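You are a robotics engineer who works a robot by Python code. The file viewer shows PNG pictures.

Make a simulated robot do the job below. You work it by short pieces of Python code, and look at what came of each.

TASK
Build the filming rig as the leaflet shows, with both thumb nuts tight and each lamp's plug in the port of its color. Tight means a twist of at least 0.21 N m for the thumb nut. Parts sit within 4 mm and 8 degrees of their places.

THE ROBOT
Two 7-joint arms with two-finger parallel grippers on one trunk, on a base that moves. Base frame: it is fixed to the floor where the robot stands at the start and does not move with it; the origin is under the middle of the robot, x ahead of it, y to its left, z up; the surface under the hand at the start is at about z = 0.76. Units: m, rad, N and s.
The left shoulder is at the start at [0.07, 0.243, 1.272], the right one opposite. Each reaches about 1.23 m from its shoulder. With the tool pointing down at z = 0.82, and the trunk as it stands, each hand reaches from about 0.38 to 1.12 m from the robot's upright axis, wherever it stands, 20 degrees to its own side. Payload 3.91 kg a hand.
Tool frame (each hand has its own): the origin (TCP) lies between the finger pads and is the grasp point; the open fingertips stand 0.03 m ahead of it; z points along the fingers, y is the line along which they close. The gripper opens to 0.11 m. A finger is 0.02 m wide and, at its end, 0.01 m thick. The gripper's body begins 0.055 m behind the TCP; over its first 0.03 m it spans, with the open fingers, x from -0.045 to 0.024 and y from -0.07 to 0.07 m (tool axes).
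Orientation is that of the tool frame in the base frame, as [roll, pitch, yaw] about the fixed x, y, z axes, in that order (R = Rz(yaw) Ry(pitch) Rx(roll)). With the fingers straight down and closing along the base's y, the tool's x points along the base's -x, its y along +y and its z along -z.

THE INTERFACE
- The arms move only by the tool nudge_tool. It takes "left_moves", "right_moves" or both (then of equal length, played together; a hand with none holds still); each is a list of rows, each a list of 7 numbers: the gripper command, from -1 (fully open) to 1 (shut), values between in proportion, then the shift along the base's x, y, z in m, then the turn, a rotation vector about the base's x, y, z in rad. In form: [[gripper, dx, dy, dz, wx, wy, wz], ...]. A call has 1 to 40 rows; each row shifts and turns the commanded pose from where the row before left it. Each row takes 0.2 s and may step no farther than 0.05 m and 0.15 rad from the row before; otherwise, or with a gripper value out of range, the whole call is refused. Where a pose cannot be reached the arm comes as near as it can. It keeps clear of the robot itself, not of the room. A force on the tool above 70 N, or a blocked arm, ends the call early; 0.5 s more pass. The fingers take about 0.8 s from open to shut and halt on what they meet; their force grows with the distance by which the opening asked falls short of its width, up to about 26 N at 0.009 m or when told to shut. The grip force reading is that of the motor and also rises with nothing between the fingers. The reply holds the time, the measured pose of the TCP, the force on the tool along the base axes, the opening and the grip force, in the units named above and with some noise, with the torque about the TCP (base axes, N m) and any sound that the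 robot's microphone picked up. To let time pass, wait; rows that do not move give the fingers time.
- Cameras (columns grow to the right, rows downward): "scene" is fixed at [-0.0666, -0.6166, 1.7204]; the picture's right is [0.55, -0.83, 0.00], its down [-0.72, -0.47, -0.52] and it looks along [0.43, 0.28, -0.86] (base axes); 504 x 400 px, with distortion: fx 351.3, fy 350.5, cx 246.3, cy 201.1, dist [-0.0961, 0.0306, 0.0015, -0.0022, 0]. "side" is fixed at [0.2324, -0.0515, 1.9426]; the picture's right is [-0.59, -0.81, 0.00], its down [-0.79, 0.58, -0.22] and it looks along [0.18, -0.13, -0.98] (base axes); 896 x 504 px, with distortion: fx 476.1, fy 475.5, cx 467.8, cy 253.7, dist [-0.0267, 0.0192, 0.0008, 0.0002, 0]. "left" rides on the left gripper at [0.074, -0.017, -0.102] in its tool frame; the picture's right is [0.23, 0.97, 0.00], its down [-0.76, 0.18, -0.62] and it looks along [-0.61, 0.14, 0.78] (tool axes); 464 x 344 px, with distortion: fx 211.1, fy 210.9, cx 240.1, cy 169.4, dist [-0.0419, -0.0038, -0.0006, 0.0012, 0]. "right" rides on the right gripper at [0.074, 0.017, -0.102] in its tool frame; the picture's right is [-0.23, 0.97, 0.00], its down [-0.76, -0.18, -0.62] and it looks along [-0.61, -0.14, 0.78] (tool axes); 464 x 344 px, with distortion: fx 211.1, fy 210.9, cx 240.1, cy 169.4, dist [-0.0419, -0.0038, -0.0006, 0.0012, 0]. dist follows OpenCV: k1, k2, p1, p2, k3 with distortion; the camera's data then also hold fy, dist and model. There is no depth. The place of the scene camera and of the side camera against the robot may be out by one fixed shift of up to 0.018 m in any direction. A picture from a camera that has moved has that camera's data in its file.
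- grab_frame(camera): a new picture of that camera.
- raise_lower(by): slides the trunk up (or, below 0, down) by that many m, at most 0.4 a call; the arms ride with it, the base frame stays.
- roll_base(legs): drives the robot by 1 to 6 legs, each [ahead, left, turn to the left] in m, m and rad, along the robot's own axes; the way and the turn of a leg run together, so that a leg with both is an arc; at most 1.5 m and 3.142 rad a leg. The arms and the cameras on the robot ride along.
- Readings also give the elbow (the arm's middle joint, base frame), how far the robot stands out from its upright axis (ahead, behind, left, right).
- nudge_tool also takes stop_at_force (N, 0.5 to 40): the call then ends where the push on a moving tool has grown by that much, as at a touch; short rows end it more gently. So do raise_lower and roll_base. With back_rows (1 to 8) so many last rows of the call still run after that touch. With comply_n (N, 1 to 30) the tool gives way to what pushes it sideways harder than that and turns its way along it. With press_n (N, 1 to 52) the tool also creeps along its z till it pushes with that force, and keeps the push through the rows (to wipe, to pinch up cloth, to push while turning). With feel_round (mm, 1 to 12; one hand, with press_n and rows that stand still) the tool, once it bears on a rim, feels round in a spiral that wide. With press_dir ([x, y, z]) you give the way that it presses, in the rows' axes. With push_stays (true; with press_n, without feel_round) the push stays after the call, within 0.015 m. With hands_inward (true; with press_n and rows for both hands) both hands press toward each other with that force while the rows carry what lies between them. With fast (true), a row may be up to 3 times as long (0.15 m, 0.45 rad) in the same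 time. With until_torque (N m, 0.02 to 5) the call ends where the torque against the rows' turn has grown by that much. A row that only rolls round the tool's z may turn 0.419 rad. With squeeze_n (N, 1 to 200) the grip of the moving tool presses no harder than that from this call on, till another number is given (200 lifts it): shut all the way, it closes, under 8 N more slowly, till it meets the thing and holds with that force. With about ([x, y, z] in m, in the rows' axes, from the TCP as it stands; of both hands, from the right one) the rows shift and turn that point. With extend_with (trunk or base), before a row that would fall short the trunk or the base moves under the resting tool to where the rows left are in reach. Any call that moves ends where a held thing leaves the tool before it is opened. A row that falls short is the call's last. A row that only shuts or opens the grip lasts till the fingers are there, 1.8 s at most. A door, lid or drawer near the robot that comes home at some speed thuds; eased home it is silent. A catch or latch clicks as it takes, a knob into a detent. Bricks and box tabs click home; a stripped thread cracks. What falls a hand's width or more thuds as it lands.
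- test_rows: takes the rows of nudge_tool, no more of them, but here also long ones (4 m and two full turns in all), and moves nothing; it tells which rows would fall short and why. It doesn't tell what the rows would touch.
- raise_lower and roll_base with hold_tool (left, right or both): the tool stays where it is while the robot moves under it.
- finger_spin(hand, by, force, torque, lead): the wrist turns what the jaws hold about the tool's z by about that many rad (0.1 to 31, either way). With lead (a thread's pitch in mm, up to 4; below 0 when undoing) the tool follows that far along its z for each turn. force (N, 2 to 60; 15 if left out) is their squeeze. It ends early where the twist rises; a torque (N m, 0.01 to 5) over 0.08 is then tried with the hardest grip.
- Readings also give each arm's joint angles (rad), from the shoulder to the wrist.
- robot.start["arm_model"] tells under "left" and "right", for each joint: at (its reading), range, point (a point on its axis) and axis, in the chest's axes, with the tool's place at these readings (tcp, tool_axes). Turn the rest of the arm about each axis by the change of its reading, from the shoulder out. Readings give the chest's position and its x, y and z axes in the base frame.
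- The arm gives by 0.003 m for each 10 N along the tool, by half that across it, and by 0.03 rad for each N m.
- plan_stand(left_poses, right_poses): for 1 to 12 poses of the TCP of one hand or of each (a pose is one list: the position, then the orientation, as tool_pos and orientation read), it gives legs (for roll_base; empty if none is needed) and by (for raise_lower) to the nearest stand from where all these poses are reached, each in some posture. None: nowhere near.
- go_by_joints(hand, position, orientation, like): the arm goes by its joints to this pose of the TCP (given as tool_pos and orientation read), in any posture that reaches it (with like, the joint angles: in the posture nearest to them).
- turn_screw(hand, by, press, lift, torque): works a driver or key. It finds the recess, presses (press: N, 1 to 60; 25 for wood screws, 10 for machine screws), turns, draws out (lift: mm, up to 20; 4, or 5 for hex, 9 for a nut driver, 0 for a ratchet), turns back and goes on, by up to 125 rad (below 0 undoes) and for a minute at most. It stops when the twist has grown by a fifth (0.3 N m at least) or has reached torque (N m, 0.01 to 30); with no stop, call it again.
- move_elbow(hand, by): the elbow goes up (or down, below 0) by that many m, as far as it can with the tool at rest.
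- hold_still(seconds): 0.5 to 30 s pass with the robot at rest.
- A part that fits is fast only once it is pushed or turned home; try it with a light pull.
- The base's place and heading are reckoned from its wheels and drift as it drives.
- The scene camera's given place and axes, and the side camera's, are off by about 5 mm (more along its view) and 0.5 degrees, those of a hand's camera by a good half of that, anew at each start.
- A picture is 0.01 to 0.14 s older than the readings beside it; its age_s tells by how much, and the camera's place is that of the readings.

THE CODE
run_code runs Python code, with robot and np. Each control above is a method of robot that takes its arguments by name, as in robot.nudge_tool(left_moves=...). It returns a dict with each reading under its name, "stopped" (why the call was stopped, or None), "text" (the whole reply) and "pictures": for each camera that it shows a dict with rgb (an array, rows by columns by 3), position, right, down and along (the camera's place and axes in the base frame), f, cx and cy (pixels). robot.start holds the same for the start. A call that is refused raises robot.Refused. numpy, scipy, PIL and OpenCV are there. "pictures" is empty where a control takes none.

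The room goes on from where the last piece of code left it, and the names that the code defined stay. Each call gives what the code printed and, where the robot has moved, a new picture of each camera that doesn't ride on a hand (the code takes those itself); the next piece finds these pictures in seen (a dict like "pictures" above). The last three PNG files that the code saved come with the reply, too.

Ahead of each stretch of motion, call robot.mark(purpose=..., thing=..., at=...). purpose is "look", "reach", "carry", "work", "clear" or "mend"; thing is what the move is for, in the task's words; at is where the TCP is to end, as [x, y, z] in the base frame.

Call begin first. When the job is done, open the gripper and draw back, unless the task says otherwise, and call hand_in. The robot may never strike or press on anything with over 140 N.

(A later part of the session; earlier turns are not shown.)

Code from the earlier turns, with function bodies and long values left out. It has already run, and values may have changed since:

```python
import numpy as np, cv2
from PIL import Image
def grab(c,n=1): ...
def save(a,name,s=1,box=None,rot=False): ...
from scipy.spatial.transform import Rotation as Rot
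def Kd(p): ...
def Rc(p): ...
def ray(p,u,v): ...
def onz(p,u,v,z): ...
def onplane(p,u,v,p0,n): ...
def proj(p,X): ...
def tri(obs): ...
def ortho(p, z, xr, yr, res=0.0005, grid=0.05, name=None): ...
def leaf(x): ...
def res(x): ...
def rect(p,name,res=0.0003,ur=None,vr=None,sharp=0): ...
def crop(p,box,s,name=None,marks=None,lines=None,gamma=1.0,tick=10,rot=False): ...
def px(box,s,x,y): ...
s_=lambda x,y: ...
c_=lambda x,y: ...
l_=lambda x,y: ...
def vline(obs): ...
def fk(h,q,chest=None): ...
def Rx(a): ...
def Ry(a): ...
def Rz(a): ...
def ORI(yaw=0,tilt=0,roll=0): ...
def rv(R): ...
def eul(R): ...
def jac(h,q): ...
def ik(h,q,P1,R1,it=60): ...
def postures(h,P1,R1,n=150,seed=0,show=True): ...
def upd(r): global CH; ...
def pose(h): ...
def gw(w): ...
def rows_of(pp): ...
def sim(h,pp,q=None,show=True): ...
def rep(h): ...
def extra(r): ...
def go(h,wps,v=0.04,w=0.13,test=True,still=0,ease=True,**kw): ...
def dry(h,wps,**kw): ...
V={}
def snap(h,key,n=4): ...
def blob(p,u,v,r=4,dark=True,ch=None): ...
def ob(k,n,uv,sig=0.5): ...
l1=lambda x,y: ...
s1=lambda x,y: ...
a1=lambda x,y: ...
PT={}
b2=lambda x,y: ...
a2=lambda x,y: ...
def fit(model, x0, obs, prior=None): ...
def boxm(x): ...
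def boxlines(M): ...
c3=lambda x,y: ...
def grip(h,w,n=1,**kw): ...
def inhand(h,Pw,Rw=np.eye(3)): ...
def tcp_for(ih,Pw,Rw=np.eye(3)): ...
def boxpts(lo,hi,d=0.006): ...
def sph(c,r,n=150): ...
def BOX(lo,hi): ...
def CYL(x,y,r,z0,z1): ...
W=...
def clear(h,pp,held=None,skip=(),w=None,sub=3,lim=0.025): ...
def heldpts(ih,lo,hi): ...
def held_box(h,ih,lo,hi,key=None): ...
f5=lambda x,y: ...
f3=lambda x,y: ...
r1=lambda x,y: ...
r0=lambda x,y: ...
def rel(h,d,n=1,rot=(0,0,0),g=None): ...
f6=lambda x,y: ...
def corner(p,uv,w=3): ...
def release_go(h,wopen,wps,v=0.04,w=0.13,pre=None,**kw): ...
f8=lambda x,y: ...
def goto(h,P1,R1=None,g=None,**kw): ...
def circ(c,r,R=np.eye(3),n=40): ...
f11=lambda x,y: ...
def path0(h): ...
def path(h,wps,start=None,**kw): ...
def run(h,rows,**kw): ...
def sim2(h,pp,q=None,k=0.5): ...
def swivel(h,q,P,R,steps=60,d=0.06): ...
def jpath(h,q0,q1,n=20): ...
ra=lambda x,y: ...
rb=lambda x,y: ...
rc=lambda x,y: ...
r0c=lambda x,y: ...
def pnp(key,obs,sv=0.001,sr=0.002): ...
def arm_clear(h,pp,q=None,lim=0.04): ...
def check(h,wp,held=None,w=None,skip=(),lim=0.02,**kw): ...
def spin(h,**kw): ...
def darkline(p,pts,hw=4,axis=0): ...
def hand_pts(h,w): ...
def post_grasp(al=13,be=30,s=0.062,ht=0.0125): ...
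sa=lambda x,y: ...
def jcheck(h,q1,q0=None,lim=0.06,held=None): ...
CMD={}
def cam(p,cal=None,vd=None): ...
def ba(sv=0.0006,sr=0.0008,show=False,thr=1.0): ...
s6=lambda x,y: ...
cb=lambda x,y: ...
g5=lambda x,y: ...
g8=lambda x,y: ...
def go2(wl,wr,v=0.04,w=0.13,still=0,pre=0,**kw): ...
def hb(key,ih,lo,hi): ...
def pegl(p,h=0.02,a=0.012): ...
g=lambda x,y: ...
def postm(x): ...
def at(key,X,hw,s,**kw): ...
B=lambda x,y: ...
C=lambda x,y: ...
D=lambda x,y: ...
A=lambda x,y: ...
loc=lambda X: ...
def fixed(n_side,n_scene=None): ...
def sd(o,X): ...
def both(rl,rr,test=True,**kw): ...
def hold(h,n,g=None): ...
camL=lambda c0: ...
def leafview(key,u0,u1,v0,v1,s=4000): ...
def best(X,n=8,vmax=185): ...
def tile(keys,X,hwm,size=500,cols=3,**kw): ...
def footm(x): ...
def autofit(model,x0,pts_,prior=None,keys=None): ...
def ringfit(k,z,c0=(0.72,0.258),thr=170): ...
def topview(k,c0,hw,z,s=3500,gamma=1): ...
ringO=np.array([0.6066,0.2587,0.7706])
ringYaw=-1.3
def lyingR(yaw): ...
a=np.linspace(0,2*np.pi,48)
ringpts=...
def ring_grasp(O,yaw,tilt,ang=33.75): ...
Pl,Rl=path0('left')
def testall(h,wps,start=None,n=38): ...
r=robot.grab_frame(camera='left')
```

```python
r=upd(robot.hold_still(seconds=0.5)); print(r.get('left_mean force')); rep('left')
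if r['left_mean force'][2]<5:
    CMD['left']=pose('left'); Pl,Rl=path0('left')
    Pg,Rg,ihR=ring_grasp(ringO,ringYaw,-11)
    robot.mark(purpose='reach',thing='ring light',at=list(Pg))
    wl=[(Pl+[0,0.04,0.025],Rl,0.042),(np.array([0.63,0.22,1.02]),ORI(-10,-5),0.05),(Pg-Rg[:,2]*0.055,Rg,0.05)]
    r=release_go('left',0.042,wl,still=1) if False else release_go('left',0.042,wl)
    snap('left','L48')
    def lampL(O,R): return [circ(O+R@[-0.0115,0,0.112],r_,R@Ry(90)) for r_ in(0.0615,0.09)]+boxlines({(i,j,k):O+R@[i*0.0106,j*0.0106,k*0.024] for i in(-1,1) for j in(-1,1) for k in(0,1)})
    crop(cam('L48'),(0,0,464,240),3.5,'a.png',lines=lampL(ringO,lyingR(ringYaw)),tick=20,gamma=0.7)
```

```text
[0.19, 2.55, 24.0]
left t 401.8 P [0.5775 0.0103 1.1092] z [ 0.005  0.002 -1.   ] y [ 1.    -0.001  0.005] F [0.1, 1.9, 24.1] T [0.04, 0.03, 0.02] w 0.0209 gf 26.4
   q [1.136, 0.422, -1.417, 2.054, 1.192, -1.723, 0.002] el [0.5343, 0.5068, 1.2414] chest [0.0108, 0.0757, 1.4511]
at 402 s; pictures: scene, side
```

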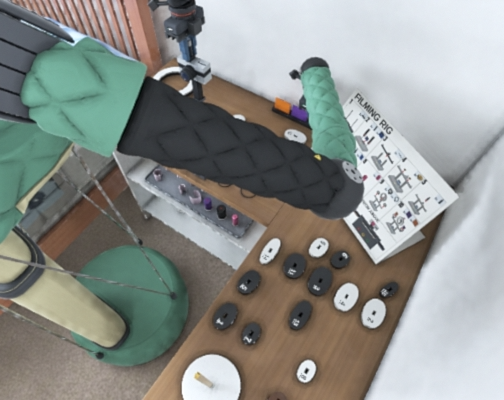

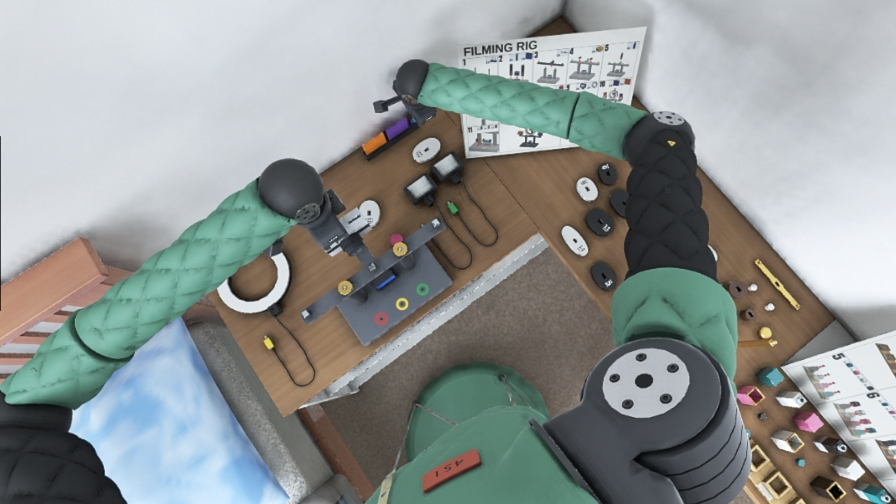

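```python
CMD['left']=(pose('left')[0]+[-0.0005,0,-0.009],pose('left')[1])
r=run('left',[[1,0,0,0.007,0,0,0]]+hold('left',2)); print(r.get('left_mean force'))
```

```text
left t 402.5 P [0.5775 0.0103 1.1093] z [ 0.005  0.003 -1.   ] y [ 1.    -0.001  0.005] F [1.5, 1.2, 5.3] T [0.01, -0.07, -0.02] w 0.0209 gf 26.0
   q [1.136, 0.422, -1.417, 2.059, 1.192, -1.724, 0.007] el [0.5351, 0.5091, 1.2416] chest [0.0127, 0.0752, 1.4509]
   err mm [0.5 0.  2.1] mrad [ 1. -0.  0.]
[0.29, 1.16, 7.21]
at 403 s; pictures: scene, side
```

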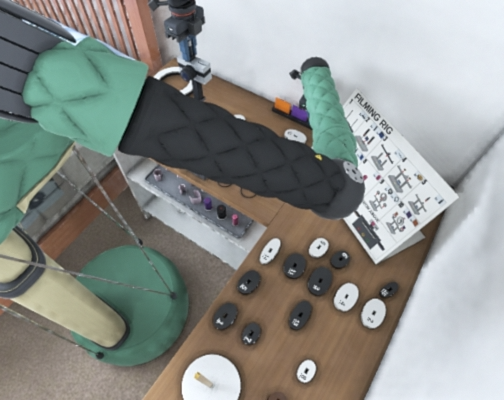

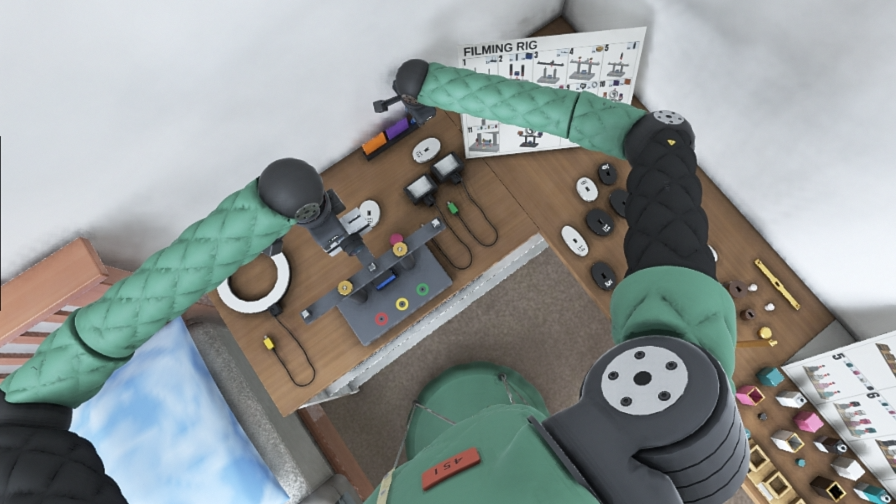

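```python
Pl,Rl=path0('left')
Pg,Rg,ihR=ring_grasp(ringO,ringYaw,-11)
robot.mark(purpose='reach',thing='ring light',at=[float(v) for v in Pg])
wl=[(Pl+[0,0.04,0.03],Rl,0.042),(np.array([0.63,0.22,1.02]),ORI(-10,-5),0.05),(Pg-Rg[:,2]*0.055,Rg,0.05)]
r=release_go('left',0.042,wl)
snap('left','L48')
def lampL(O,R): return [circ(O+R@[-0.0115,0,0.112],r_,R@Ry(90)) for r_ in(0.0615,0.09)]+boxlines({(i,j,k):O+R@[i*0.0106,j*0.0106,k*0.024] for i in(-1,1) for j in(-1,1) for k in(0,1)})
crop(cam('L48'),(0,0,464,240),3.5,'a.png',lines=lampL(ringO,lyingR(ringYaw)),tick=20,gamma=0.7)
```

```text
left t 408.5 P [0.6666 0.3133 0.849 ] z [-0.107 -0.158 -0.982] y [-0.822  0.57  -0.002] F [0.3, -0.4, -0.3] T [0.0, -0.01, 0.0] w 0.0497 gf 0.0
   q [0.635, 0.794, -1.094, 1.728, 1.108, -1.377, 1.759] el [0.3242, 0.6853, 1.138] chest [0.0137, 0.0773, 1.452]
   err mm [1.3 2.1 0.2] mrad [-0.9 -1.3  5.8]
at 408 s; pictures: scene, side, a.png
```

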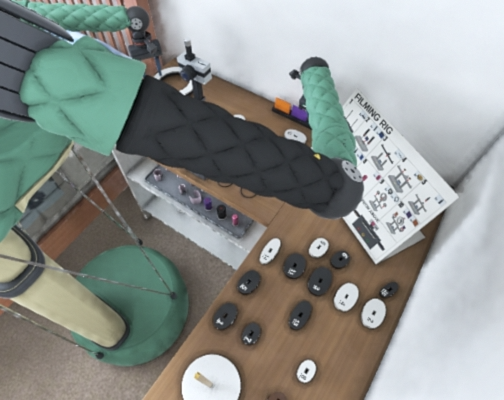

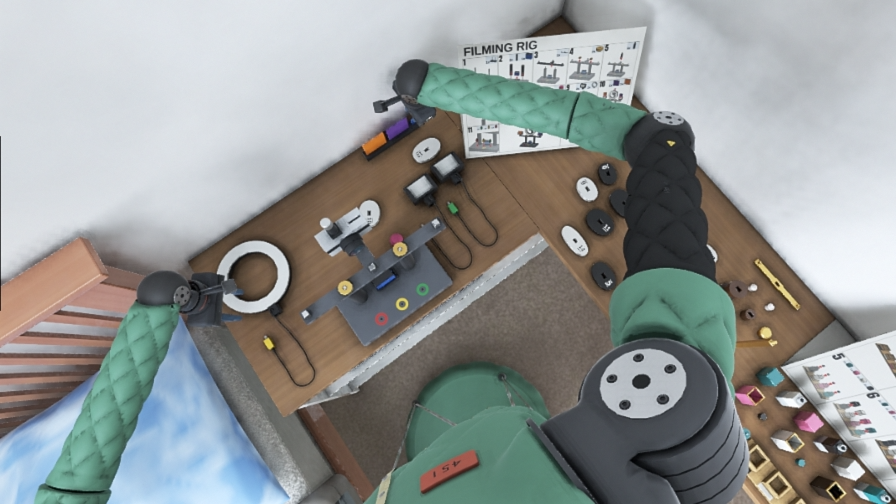

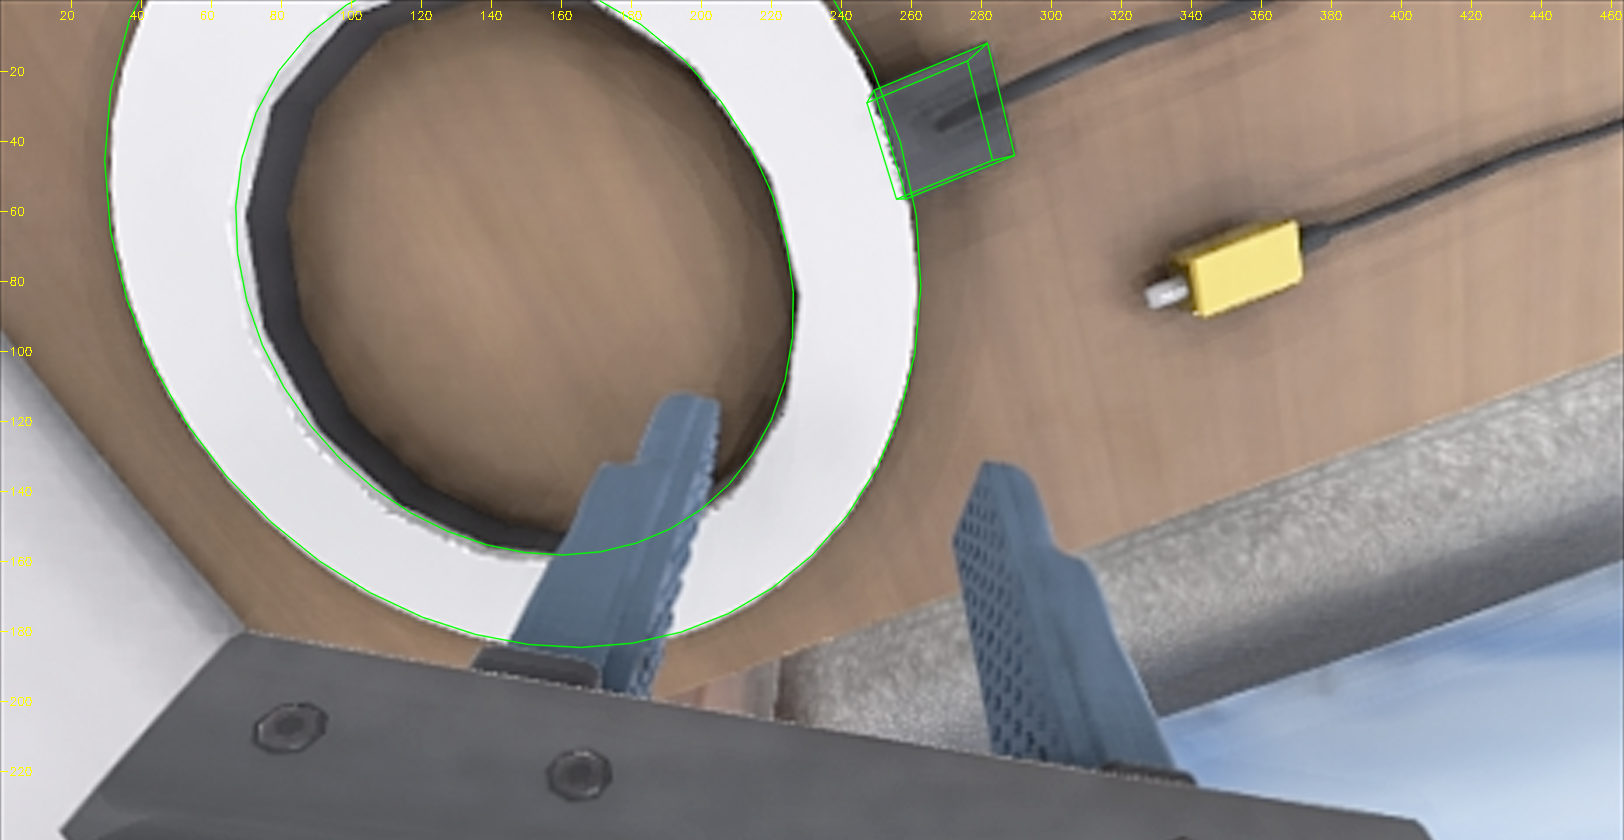

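```python
snap('right','R19'); Pc,Rc_=cam('R19')['tcpc']; print(Pc,Rc_[:,2],Rc_[:,1])
lean=np.degrees(np.arcsin(Rc_[0,2])); dR=Ry(-(16-lean)); z=dR@Rc_[:,2]
Pt=np.array([0.8265,-0.3056,0.791])-0.03*z; d=Pt-Pc; print(lean,Pt,d)
Pr,Rr=path0('right')
robot.mark(purpose='reach',thing='card',at=[float(v) for v in Pt])
r=go('right',[(Pr+d,dR@Rr,0.013)],v=0.008,stop_at_force=4,still=1)
snap('right','R20'); c=cam('R20'); P,R=c['tcpc']; print('tips',P+0.03*R[:,2])
crop(c,(170,60,310,200),7,'a.png',tick=10,gamma=0.7,lines=boxlines(boxm([0.8256,-0.3056,0,0.003,0.024,0.7754,0.798])))
```

```text
[ 0.8117 -0.3013  0.8589] [ 0.2524  0.0001 -0.9676] [0.9676 0.0058 0.2524]
14.618064156457223 [ 0.8182 -0.3056  0.8198] [ 0.0065 -0.0043 -0.0391]
right t 410.9 P [ 0.8172 -0.306   0.8199] z [ 0.275  0.003 -0.961] y [0.961 0.006 0.275] F [-0.1, -1.1, -1.0] T [0.01, -0.02, 0.0] w 0.0129 gf 0.1
   q [0.648, 0.792, -1.011, 1.447, 0.827, -1.096, 2.162] el [0.3276, -0.5254, 1.1456] chest [0.0136, 0.0772, 1.452]
   err mm [-0.  2. -1.] mrad [1.  7.3 6.2]
tips [ 0.8258 -0.3063  0.7909]
at 411 s; pictures: scene, side, a.png
```

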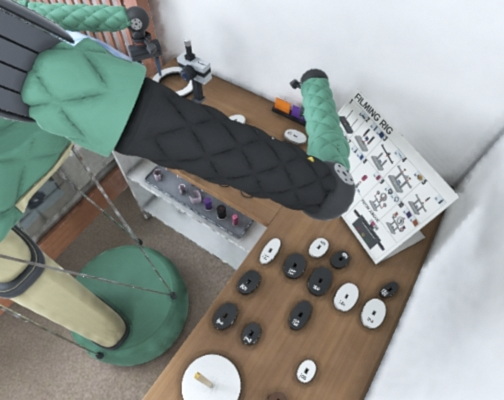

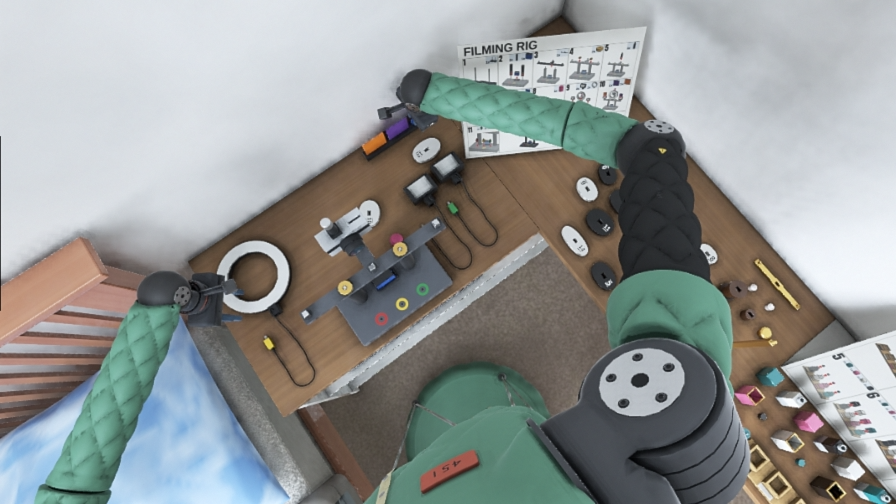

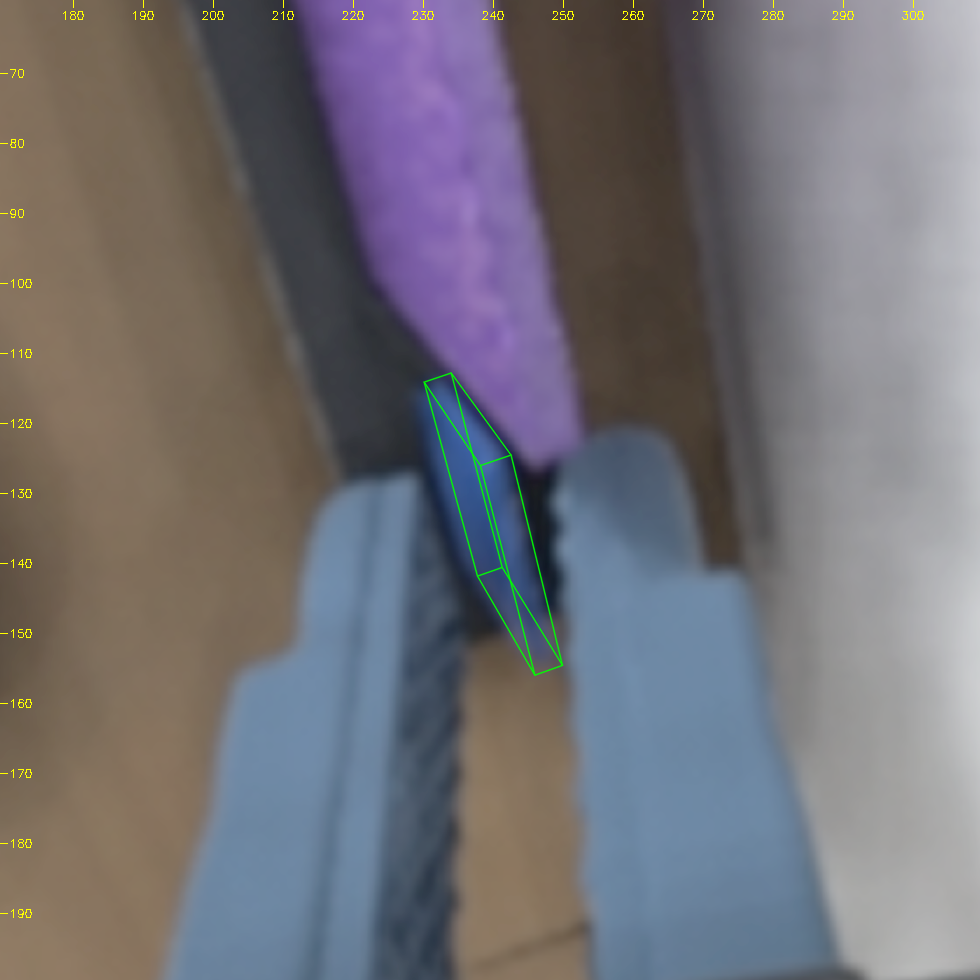

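```python
r=grip('right',0.002)
snap('right','R21'); c=cam('R21'); P,R=c['tcpc']; print('tips',P+0.03*R[:,2])
Image.fromarray(np.hstack([crop(cam(k),(185,60,285,180),7,tick=10,gamma=0.7) for k in('R20','R21')])).save('a.png')
```

```text
right t 411.4 P [ 0.8156 -0.3069  0.8204] z [ 0.271  0.005 -0.963] y [0.963 0.003 0.271] F [-4.0, 1.0, 0.3] T [0.0, 0.19, -0.05] w 0.0018 gf 25.9
   q [0.648, 0.794, -1.011, 1.449, 0.831, -1.101, 2.161] el [0.3246, -0.5283, 1.1456] chest [0.013, 0.08, 1.4511]
   err mm [-1.6  1.1 -0.5] mrad [ 4.  11.3  4.2]
tips [ 0.8242 -0.3066  0.7912]
at 411 s; pictures: scene, side, a.png
```

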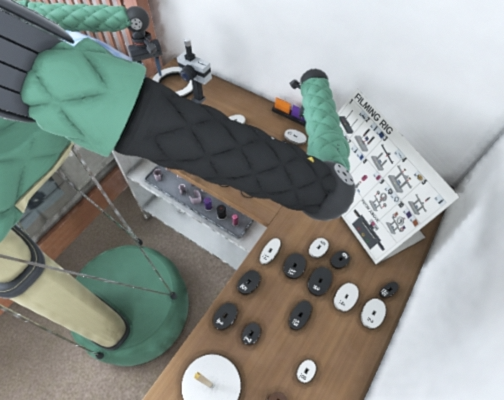

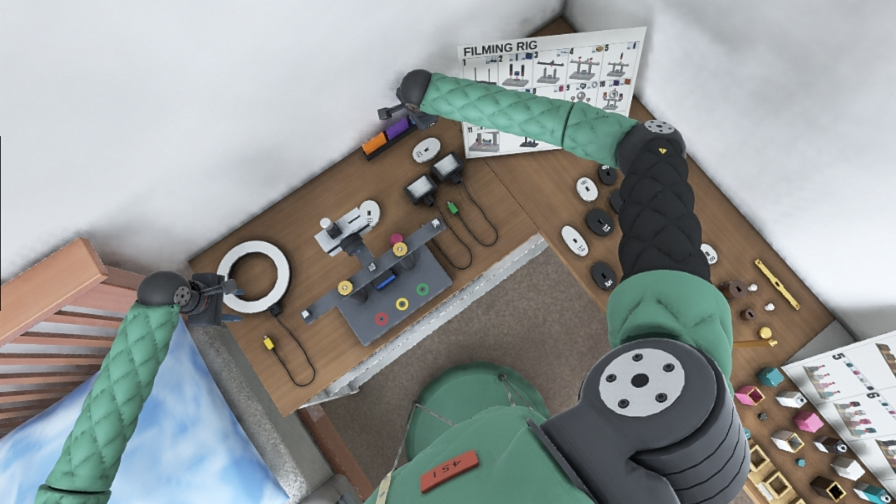

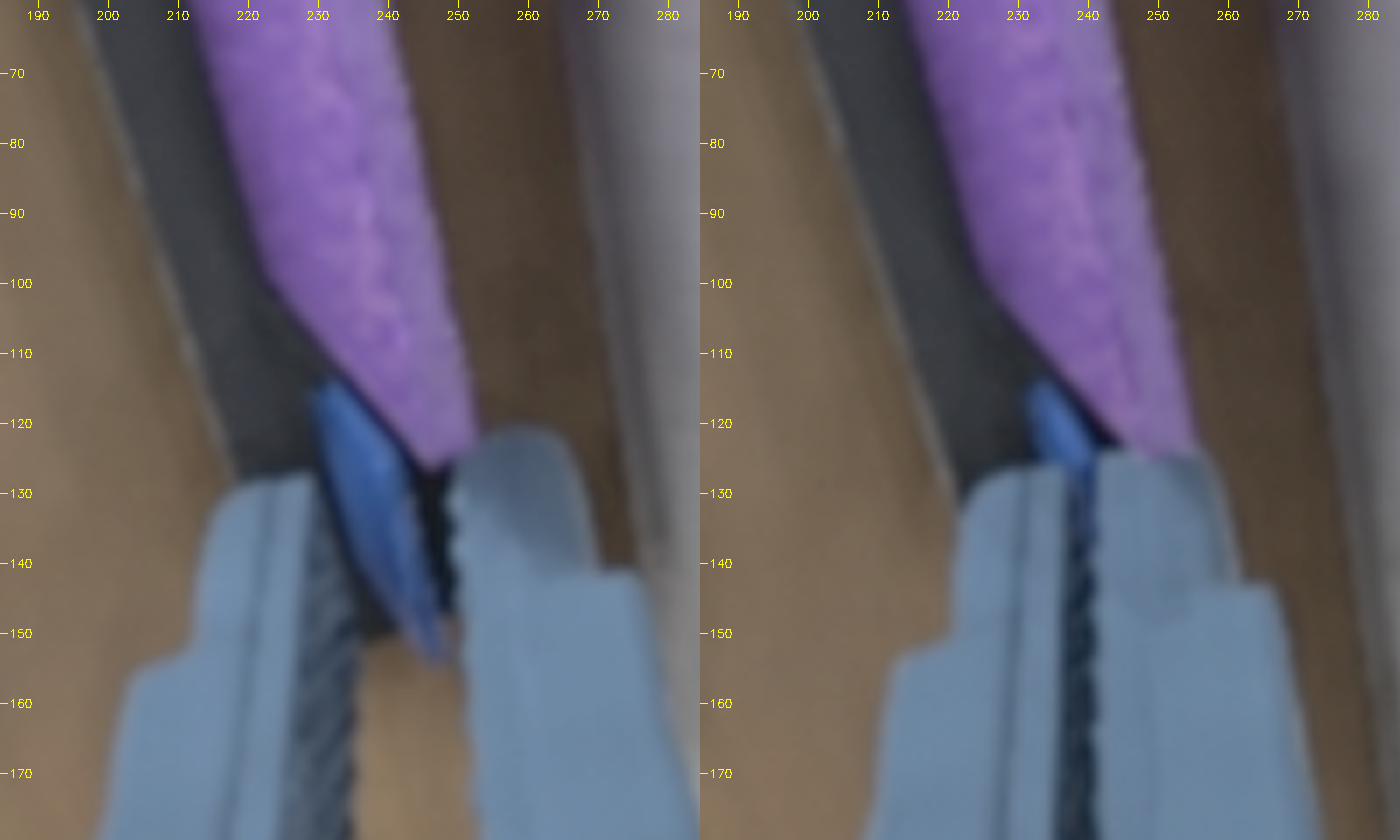

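```python
robot.mark(purpose='carry',thing='card to the camera slot',at=[0.577,-0.0325,1.13])
rows=[[1,-0.0015,0,0.002,0,0,0]]+[[1,-0.0009,0,0.005,0,0,0]]*5
r=run('right',rows,stop_at_force=10)
snap('right','R22'); c=cam('R22'); P,R=c['tcpc']; print('tips',P+0.03*R[:,2])
Image.fromarray(np.hstack([crop(cam(k),(185,60,285,180),7,tick=10,gamma=0.7) for k in('R21','R22')])).save('a.png')
```

```text
>> stopped in row 5 (right hand): the held thing left the tool; the commanded pose is now the measured one
right t 412.9 P [ 0.8156 -0.3055  0.8359] z [ 0.273  0.007 -0.962] y [0.962 0.005 0.273] F [-0.1, -0.8, 0.0] T [0.03, 0.02, -0.04] w 0.0003 gf 20.1
   q [0.649, 0.806, -0.998, 1.478, 0.833, -1.121, 2.168] el [0.3272, -0.5351, 1.1425] chest [0.0128, 0.079, 1.451]
   err mm [0. 0. 0.] mrad [0. 0. 0.]
tips [ 0.8235 -0.306   0.8068]
at 413 s; pictures: scene, side, a.png
```

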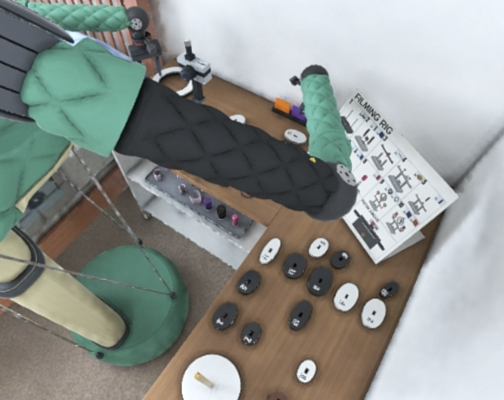

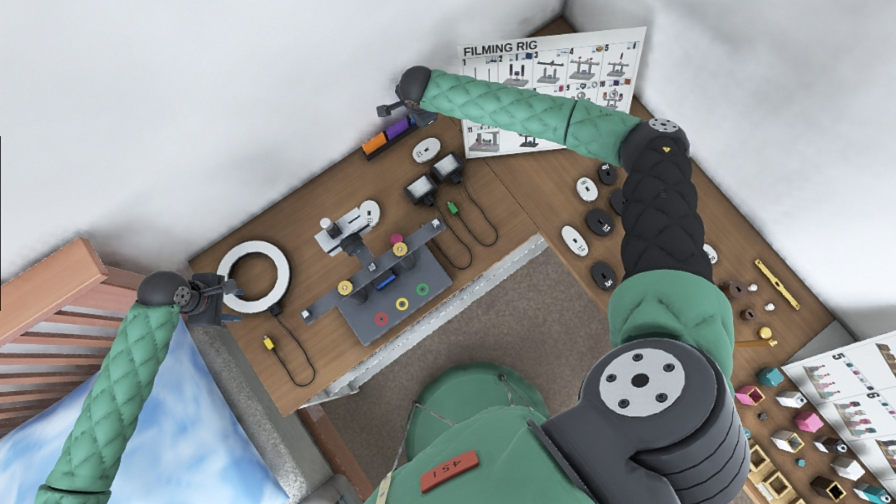

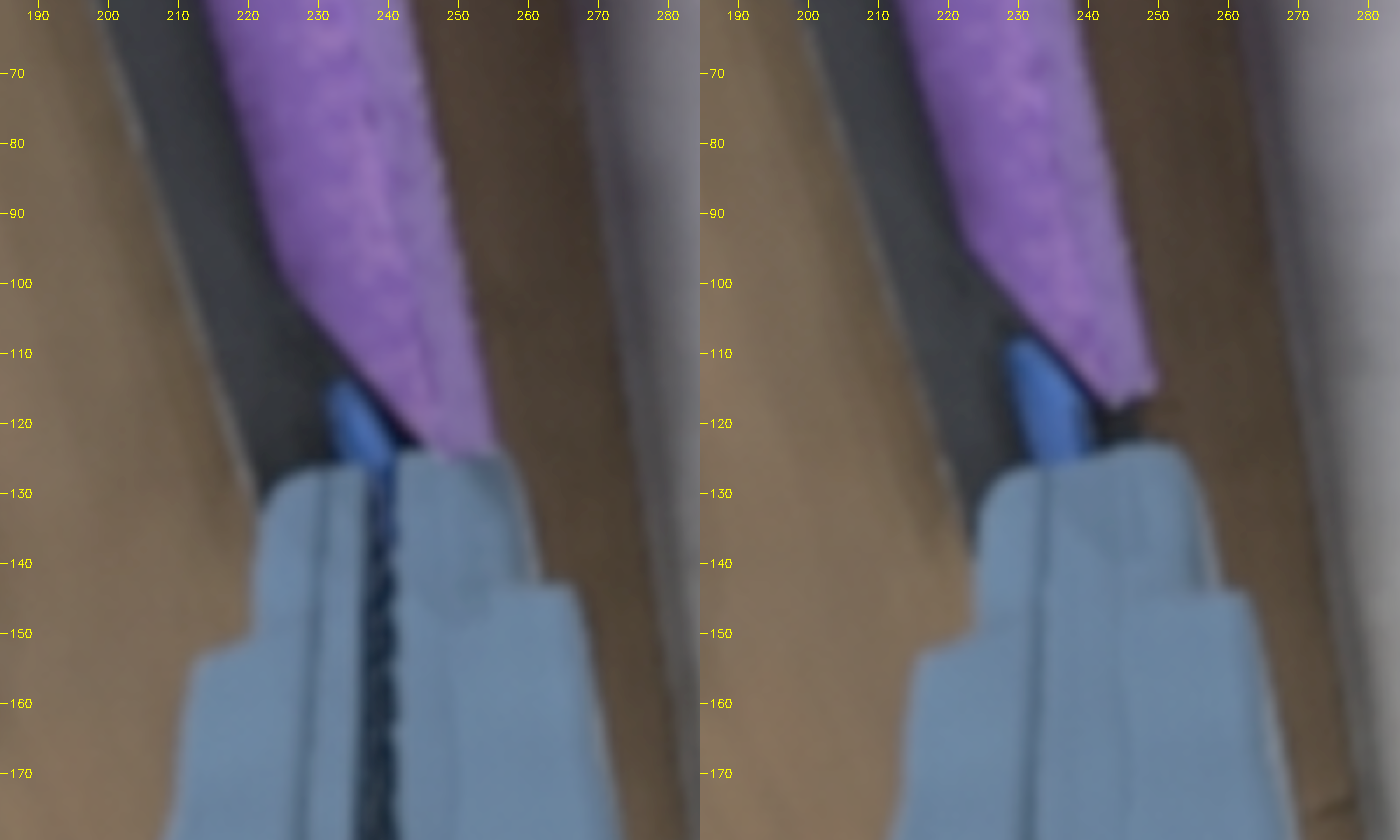

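```python
robot.mark(purpose='mend',thing='grip the card again',at=[0.8189,-0.3056,0.8179])
Pc,Rc_=cam('R22')['tcpc']; tip=Pc+0.03*Rc_[:,2]
d=np.array([0.8271,-0.3056,0.789])-tip; print(d)
g=gw(0.013)
rows=[[g,0,0,0,0,0,0]]+[[g,*(d*f),0,0,0] for f in(0.3,0.4,0.3)]+[[g,0,0,0,0,0,0]]
r=run('right',rows)
snap('right','R23'); c=cam('R23'); P,R=c['tcpc']; print('tips',P+0.03*R[:,2])
tp=[[P+R@[x,y,0.03] for x,y in((0.01,s*0.0065),(-0.01,s*0.0065))] for s in(-1,1)]
crop(c,(185,80,295,190),9,'a.png',tick=10,gamma=0.7,lines=boxlines(boxm([0.8253,-0.3056,0,0.0022,0.024,0.7754,0.798]))+tp)
```

```text
[ 0.0036  0.0004 -0.0178]
right t 414.3 P [ 0.8189 -0.3072  0.8182] z [ 0.271  0.006 -0.963] y [0.963 0.005 0.271] F [-0.6, -0.3, -0.1] T [0.0, -0.01, 0.01] w 0.0133 gf 0.2
   q [0.642, 0.787, -0.998, 1.44, 0.826, -1.1, 2.152] el [0.325, -0.5267, 1.1409] chest [0.013, 0.0791, 1.4509]
   err mm [-0.3 -2.1  0.1] mrad [-0.  2.  0.]
tips [ 0.8271 -0.3067  0.7895]
at 414 s; pictures: scene, side, a.png
```

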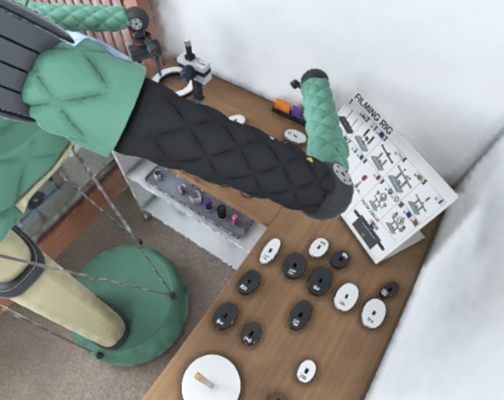

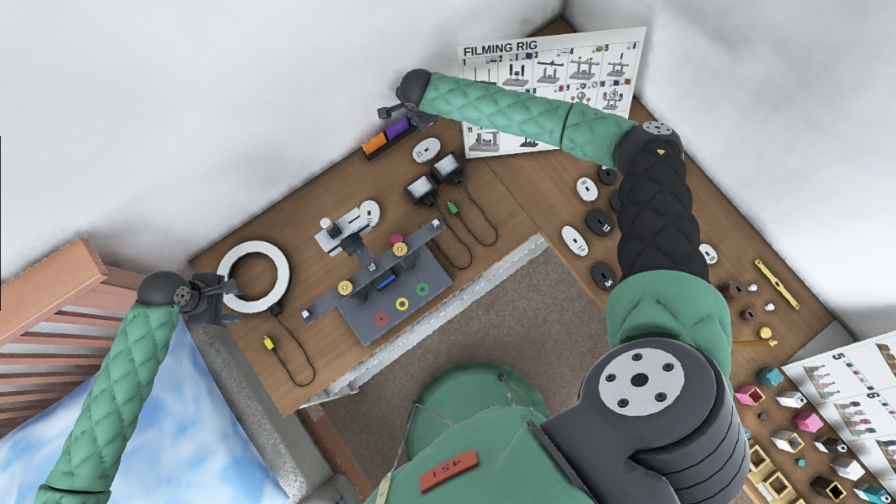

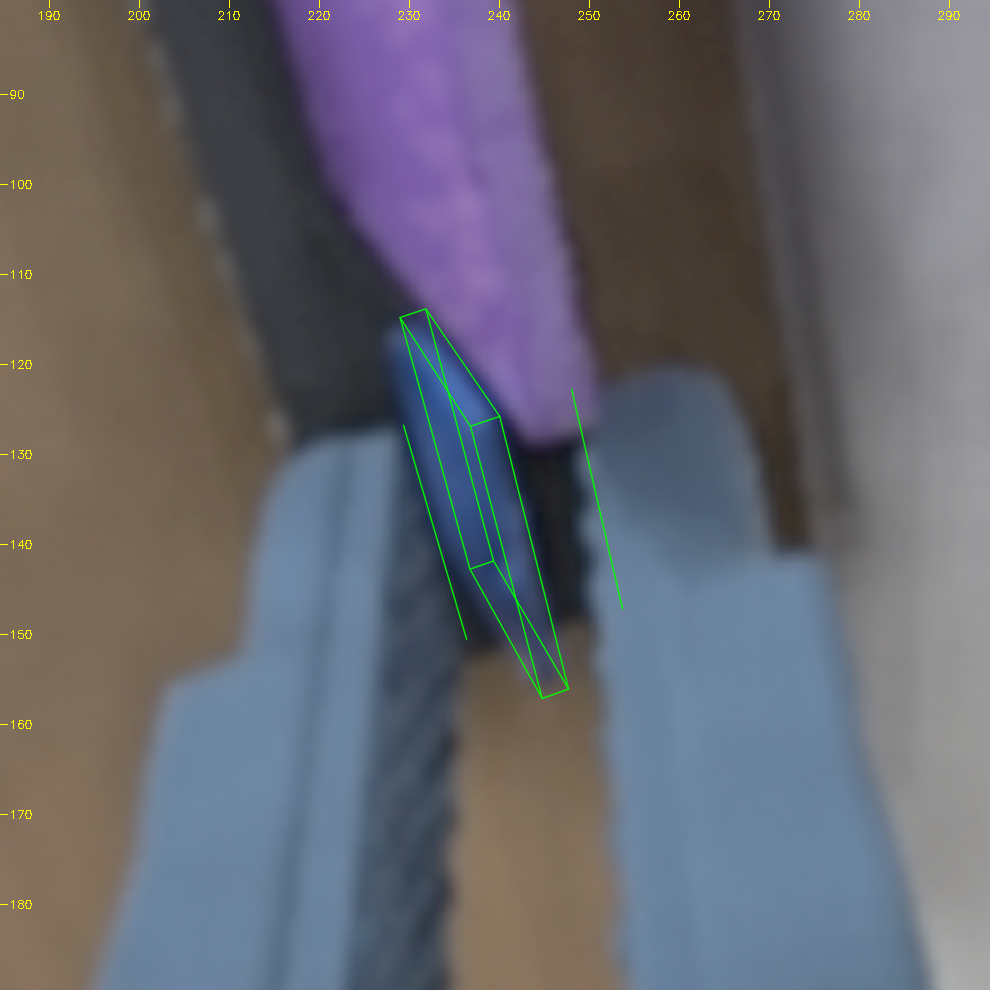

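```python
r=run('right',[[1,0,0,0,0,0,0]]*3,squeeze_n=6); print(r.get('right_mean force'))
snap('right','R24'); c=cam('R24'); P,R=c['tcpc']; print('tips',P+0.03*R[:,2])
Image.fromarray(np.hstack([crop(cam(k),(185,60,285,180),7,tick=10,gamma=0.7) for k in('R23','R24')])).save('a.png')
```

```text
right t 416.2 P [ 0.818  -0.3063  0.8181] z [ 0.269  0.003 -0.963] y [0.963 0.003 0.269] F [-3.6, 0.4, 2.4] T [0.01, 0.16, 0.01] w 0.0031 gf 6.7
   q [0.644, 0.785, -0.998, 1.438, 0.827, -1.107, 2.152] el [0.3285, -0.5242, 1.1389] chest [0.0114, 0.0779, 1.451]
   err mm [-1.2 -1.2 -0. ] mrad [-3.  4. -3.]
[-3.02, -0.22, 1.34]
tips [ 0.8263 -0.306   0.7891]
at 416 s; pictures: scene, side, a.png
```

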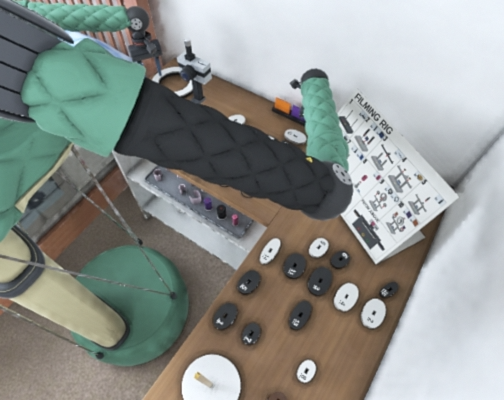

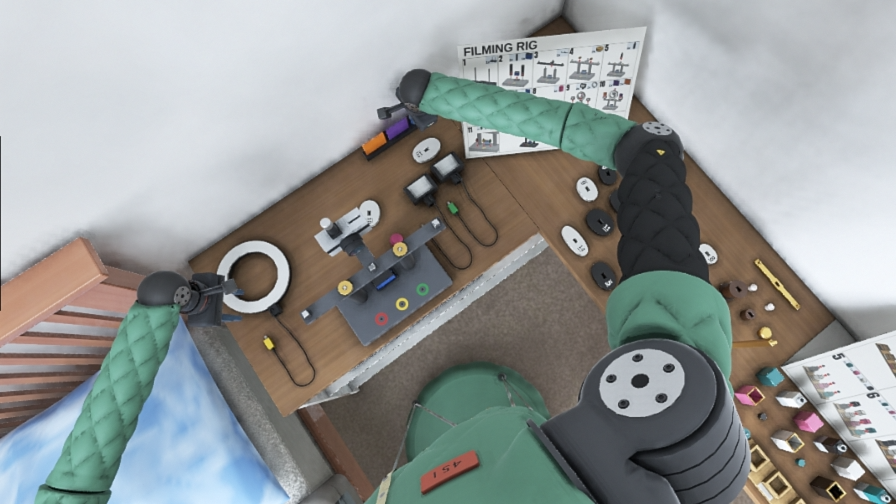

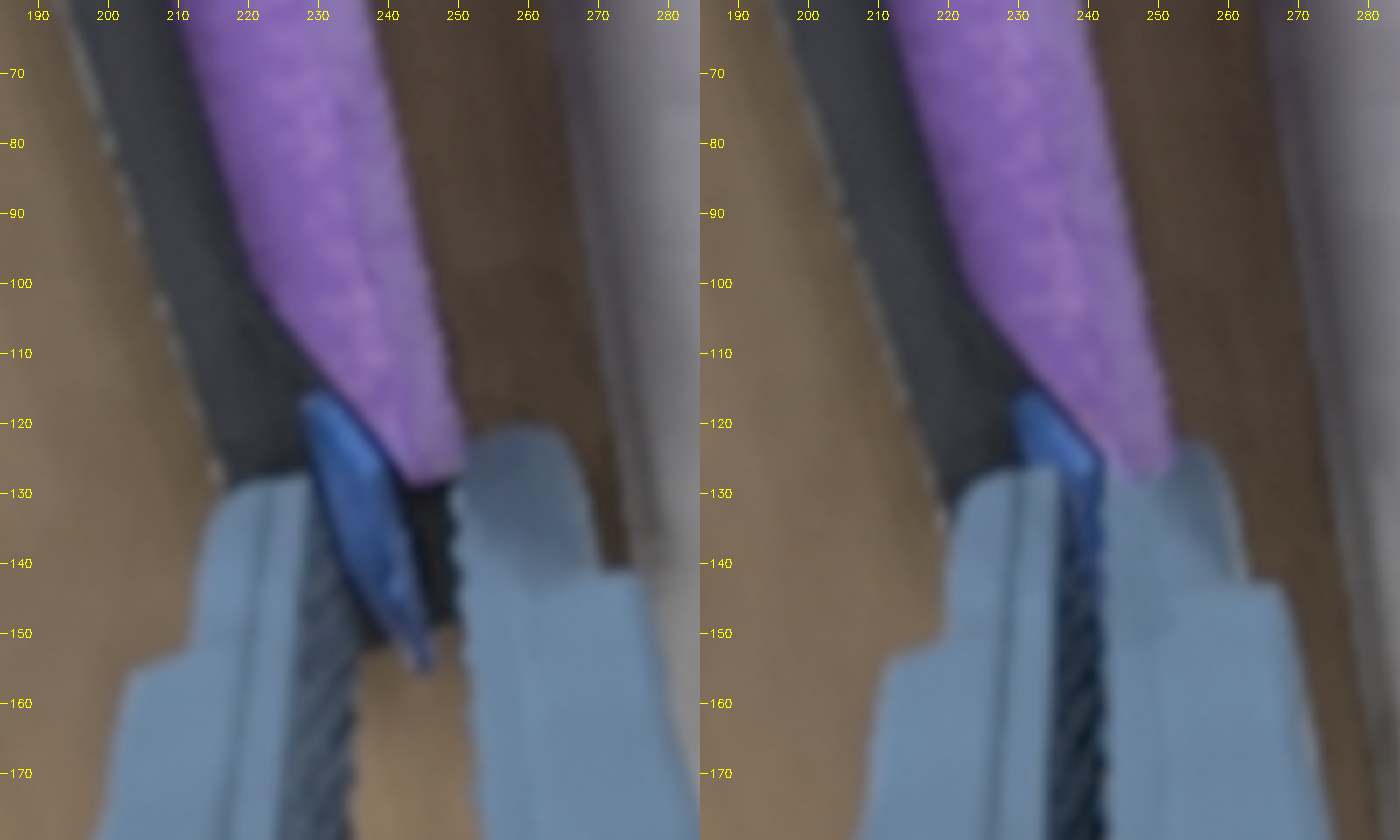

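```python
robot.mark(purpose='carry',thing='card to the camera slot',at=[0.577,-0.0325,1.13])
r=run('right',[[1,-0.0005,0,0.012,0,0,0],[1,-0.0005,0,0.016,0,0,0],[1,-0.001,0,0.008,0,0,0]])
snap('right','R25'); c=cam('R25'); P,R=c['tcpc']; print('tips',P+0.03*R[:,2])
Image.fromarray(np.hstack([crop(cam(k),(185,60,285,180),7,tick=10,gamma=0.7) for k in('R24','R25')])).save('a.png')
```

```text
right t 417.4 P [ 0.8169 -0.3071  0.8539] z [ 0.271  0.005 -0.963] y [0.963 0.002 0.271] F [-1.1, -0.7, 0.2] T [-0.02, -0.04, -0.03] w 0.0017 gf 5.4
   q [0.665, 0.82, -0.997, 1.503, 0.85, -1.148, 2.171] el [0.3277, -0.5374, 1.1558] chest [0.0121, 0.0772, 1.4504]
   err mm [-0.3 -2.  -0.2] mrad [-1.  2. -3.]
tips [ 0.8249 -0.3068  0.8249]
at 417 s; pictures: scene, side, a.png
```

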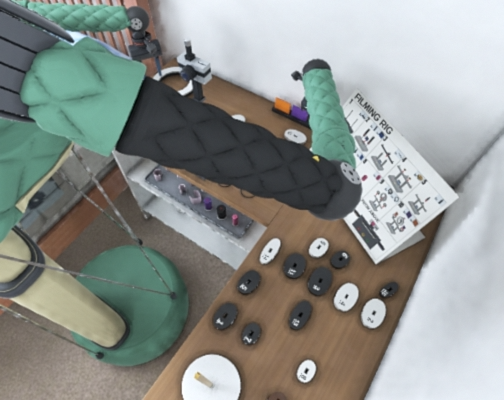

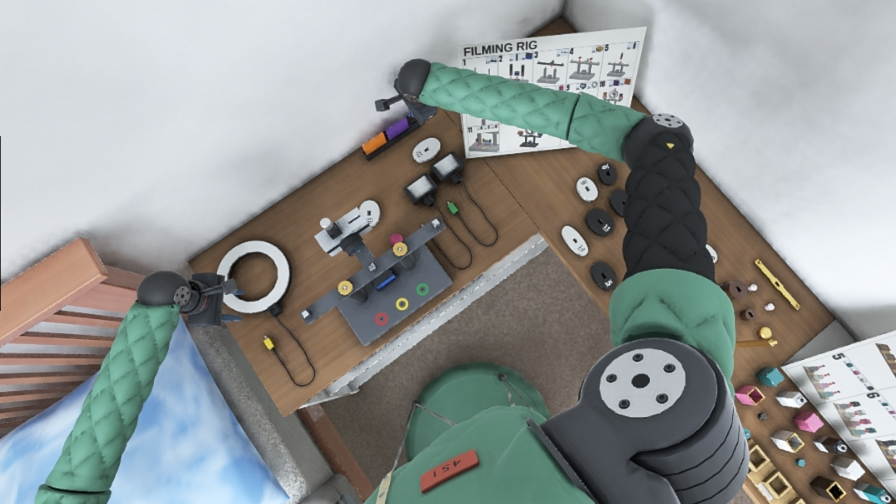

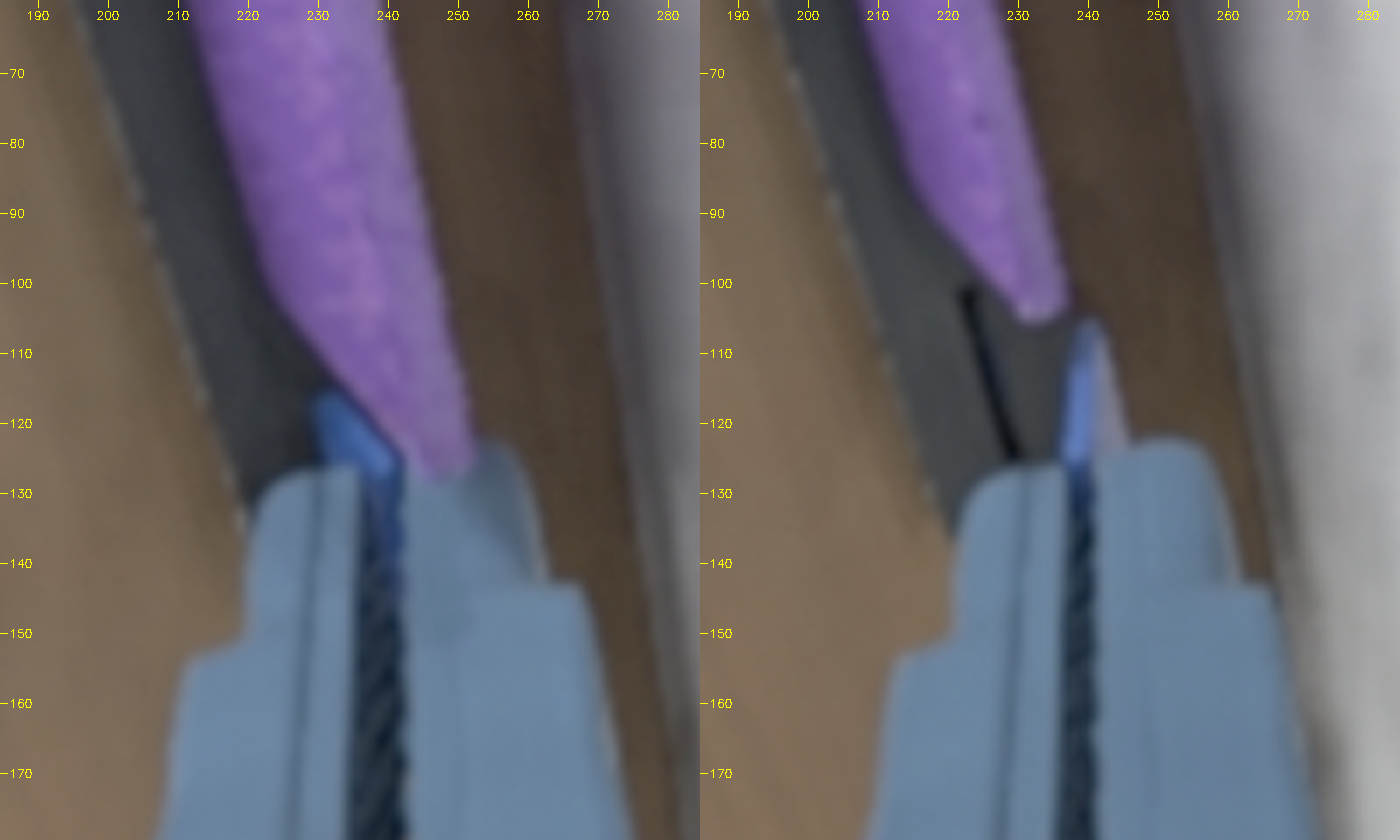

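```python
c=cam('R25'); P,R=c['tcpc']
def intool(c,uv,ax=1,val=0):
    P,R=c['tcpc']; return R.T@(onplane(c,*uv,P+R[:,ax]*val,R[:,ax])-P)
print('cam in tool',R.T@(c['position']-P))
def cardL(key,x0,zb,w=0.024,h=0.032,t=0.0021,ang=0):
    P,R=cam(key)['tcpc']; Q=Ry(ang)
    return boxlines({(i,j,k):P+R@(np.array([x0,0,zb])+Q@[i*w/2,j*t/2,-k*h]) for i in(-1,1) for j in(-1,1) for k in(0,1)})
a=crop(c,(225,95,260,150),18,tick=5,gamma=0.7); b=crop(c,(225,95,260,150),18,tick=5,gamma=0.7,lines=cardL('R25',0.0005,0.055))
Image.fromarray(np.hstack([a,b])).save('a.png')
for uv in[(222.5,100.8),(230,125)]: print(onz(c,*uv,0.7754))
```

```text
cam in tool [ 0.0733  0.0161 -0.1004]
[ 0.8241 -0.2945  0.7754]
[ 0.8246 -0.3182  0.7754]
at 417 s; pictures: a.png
```

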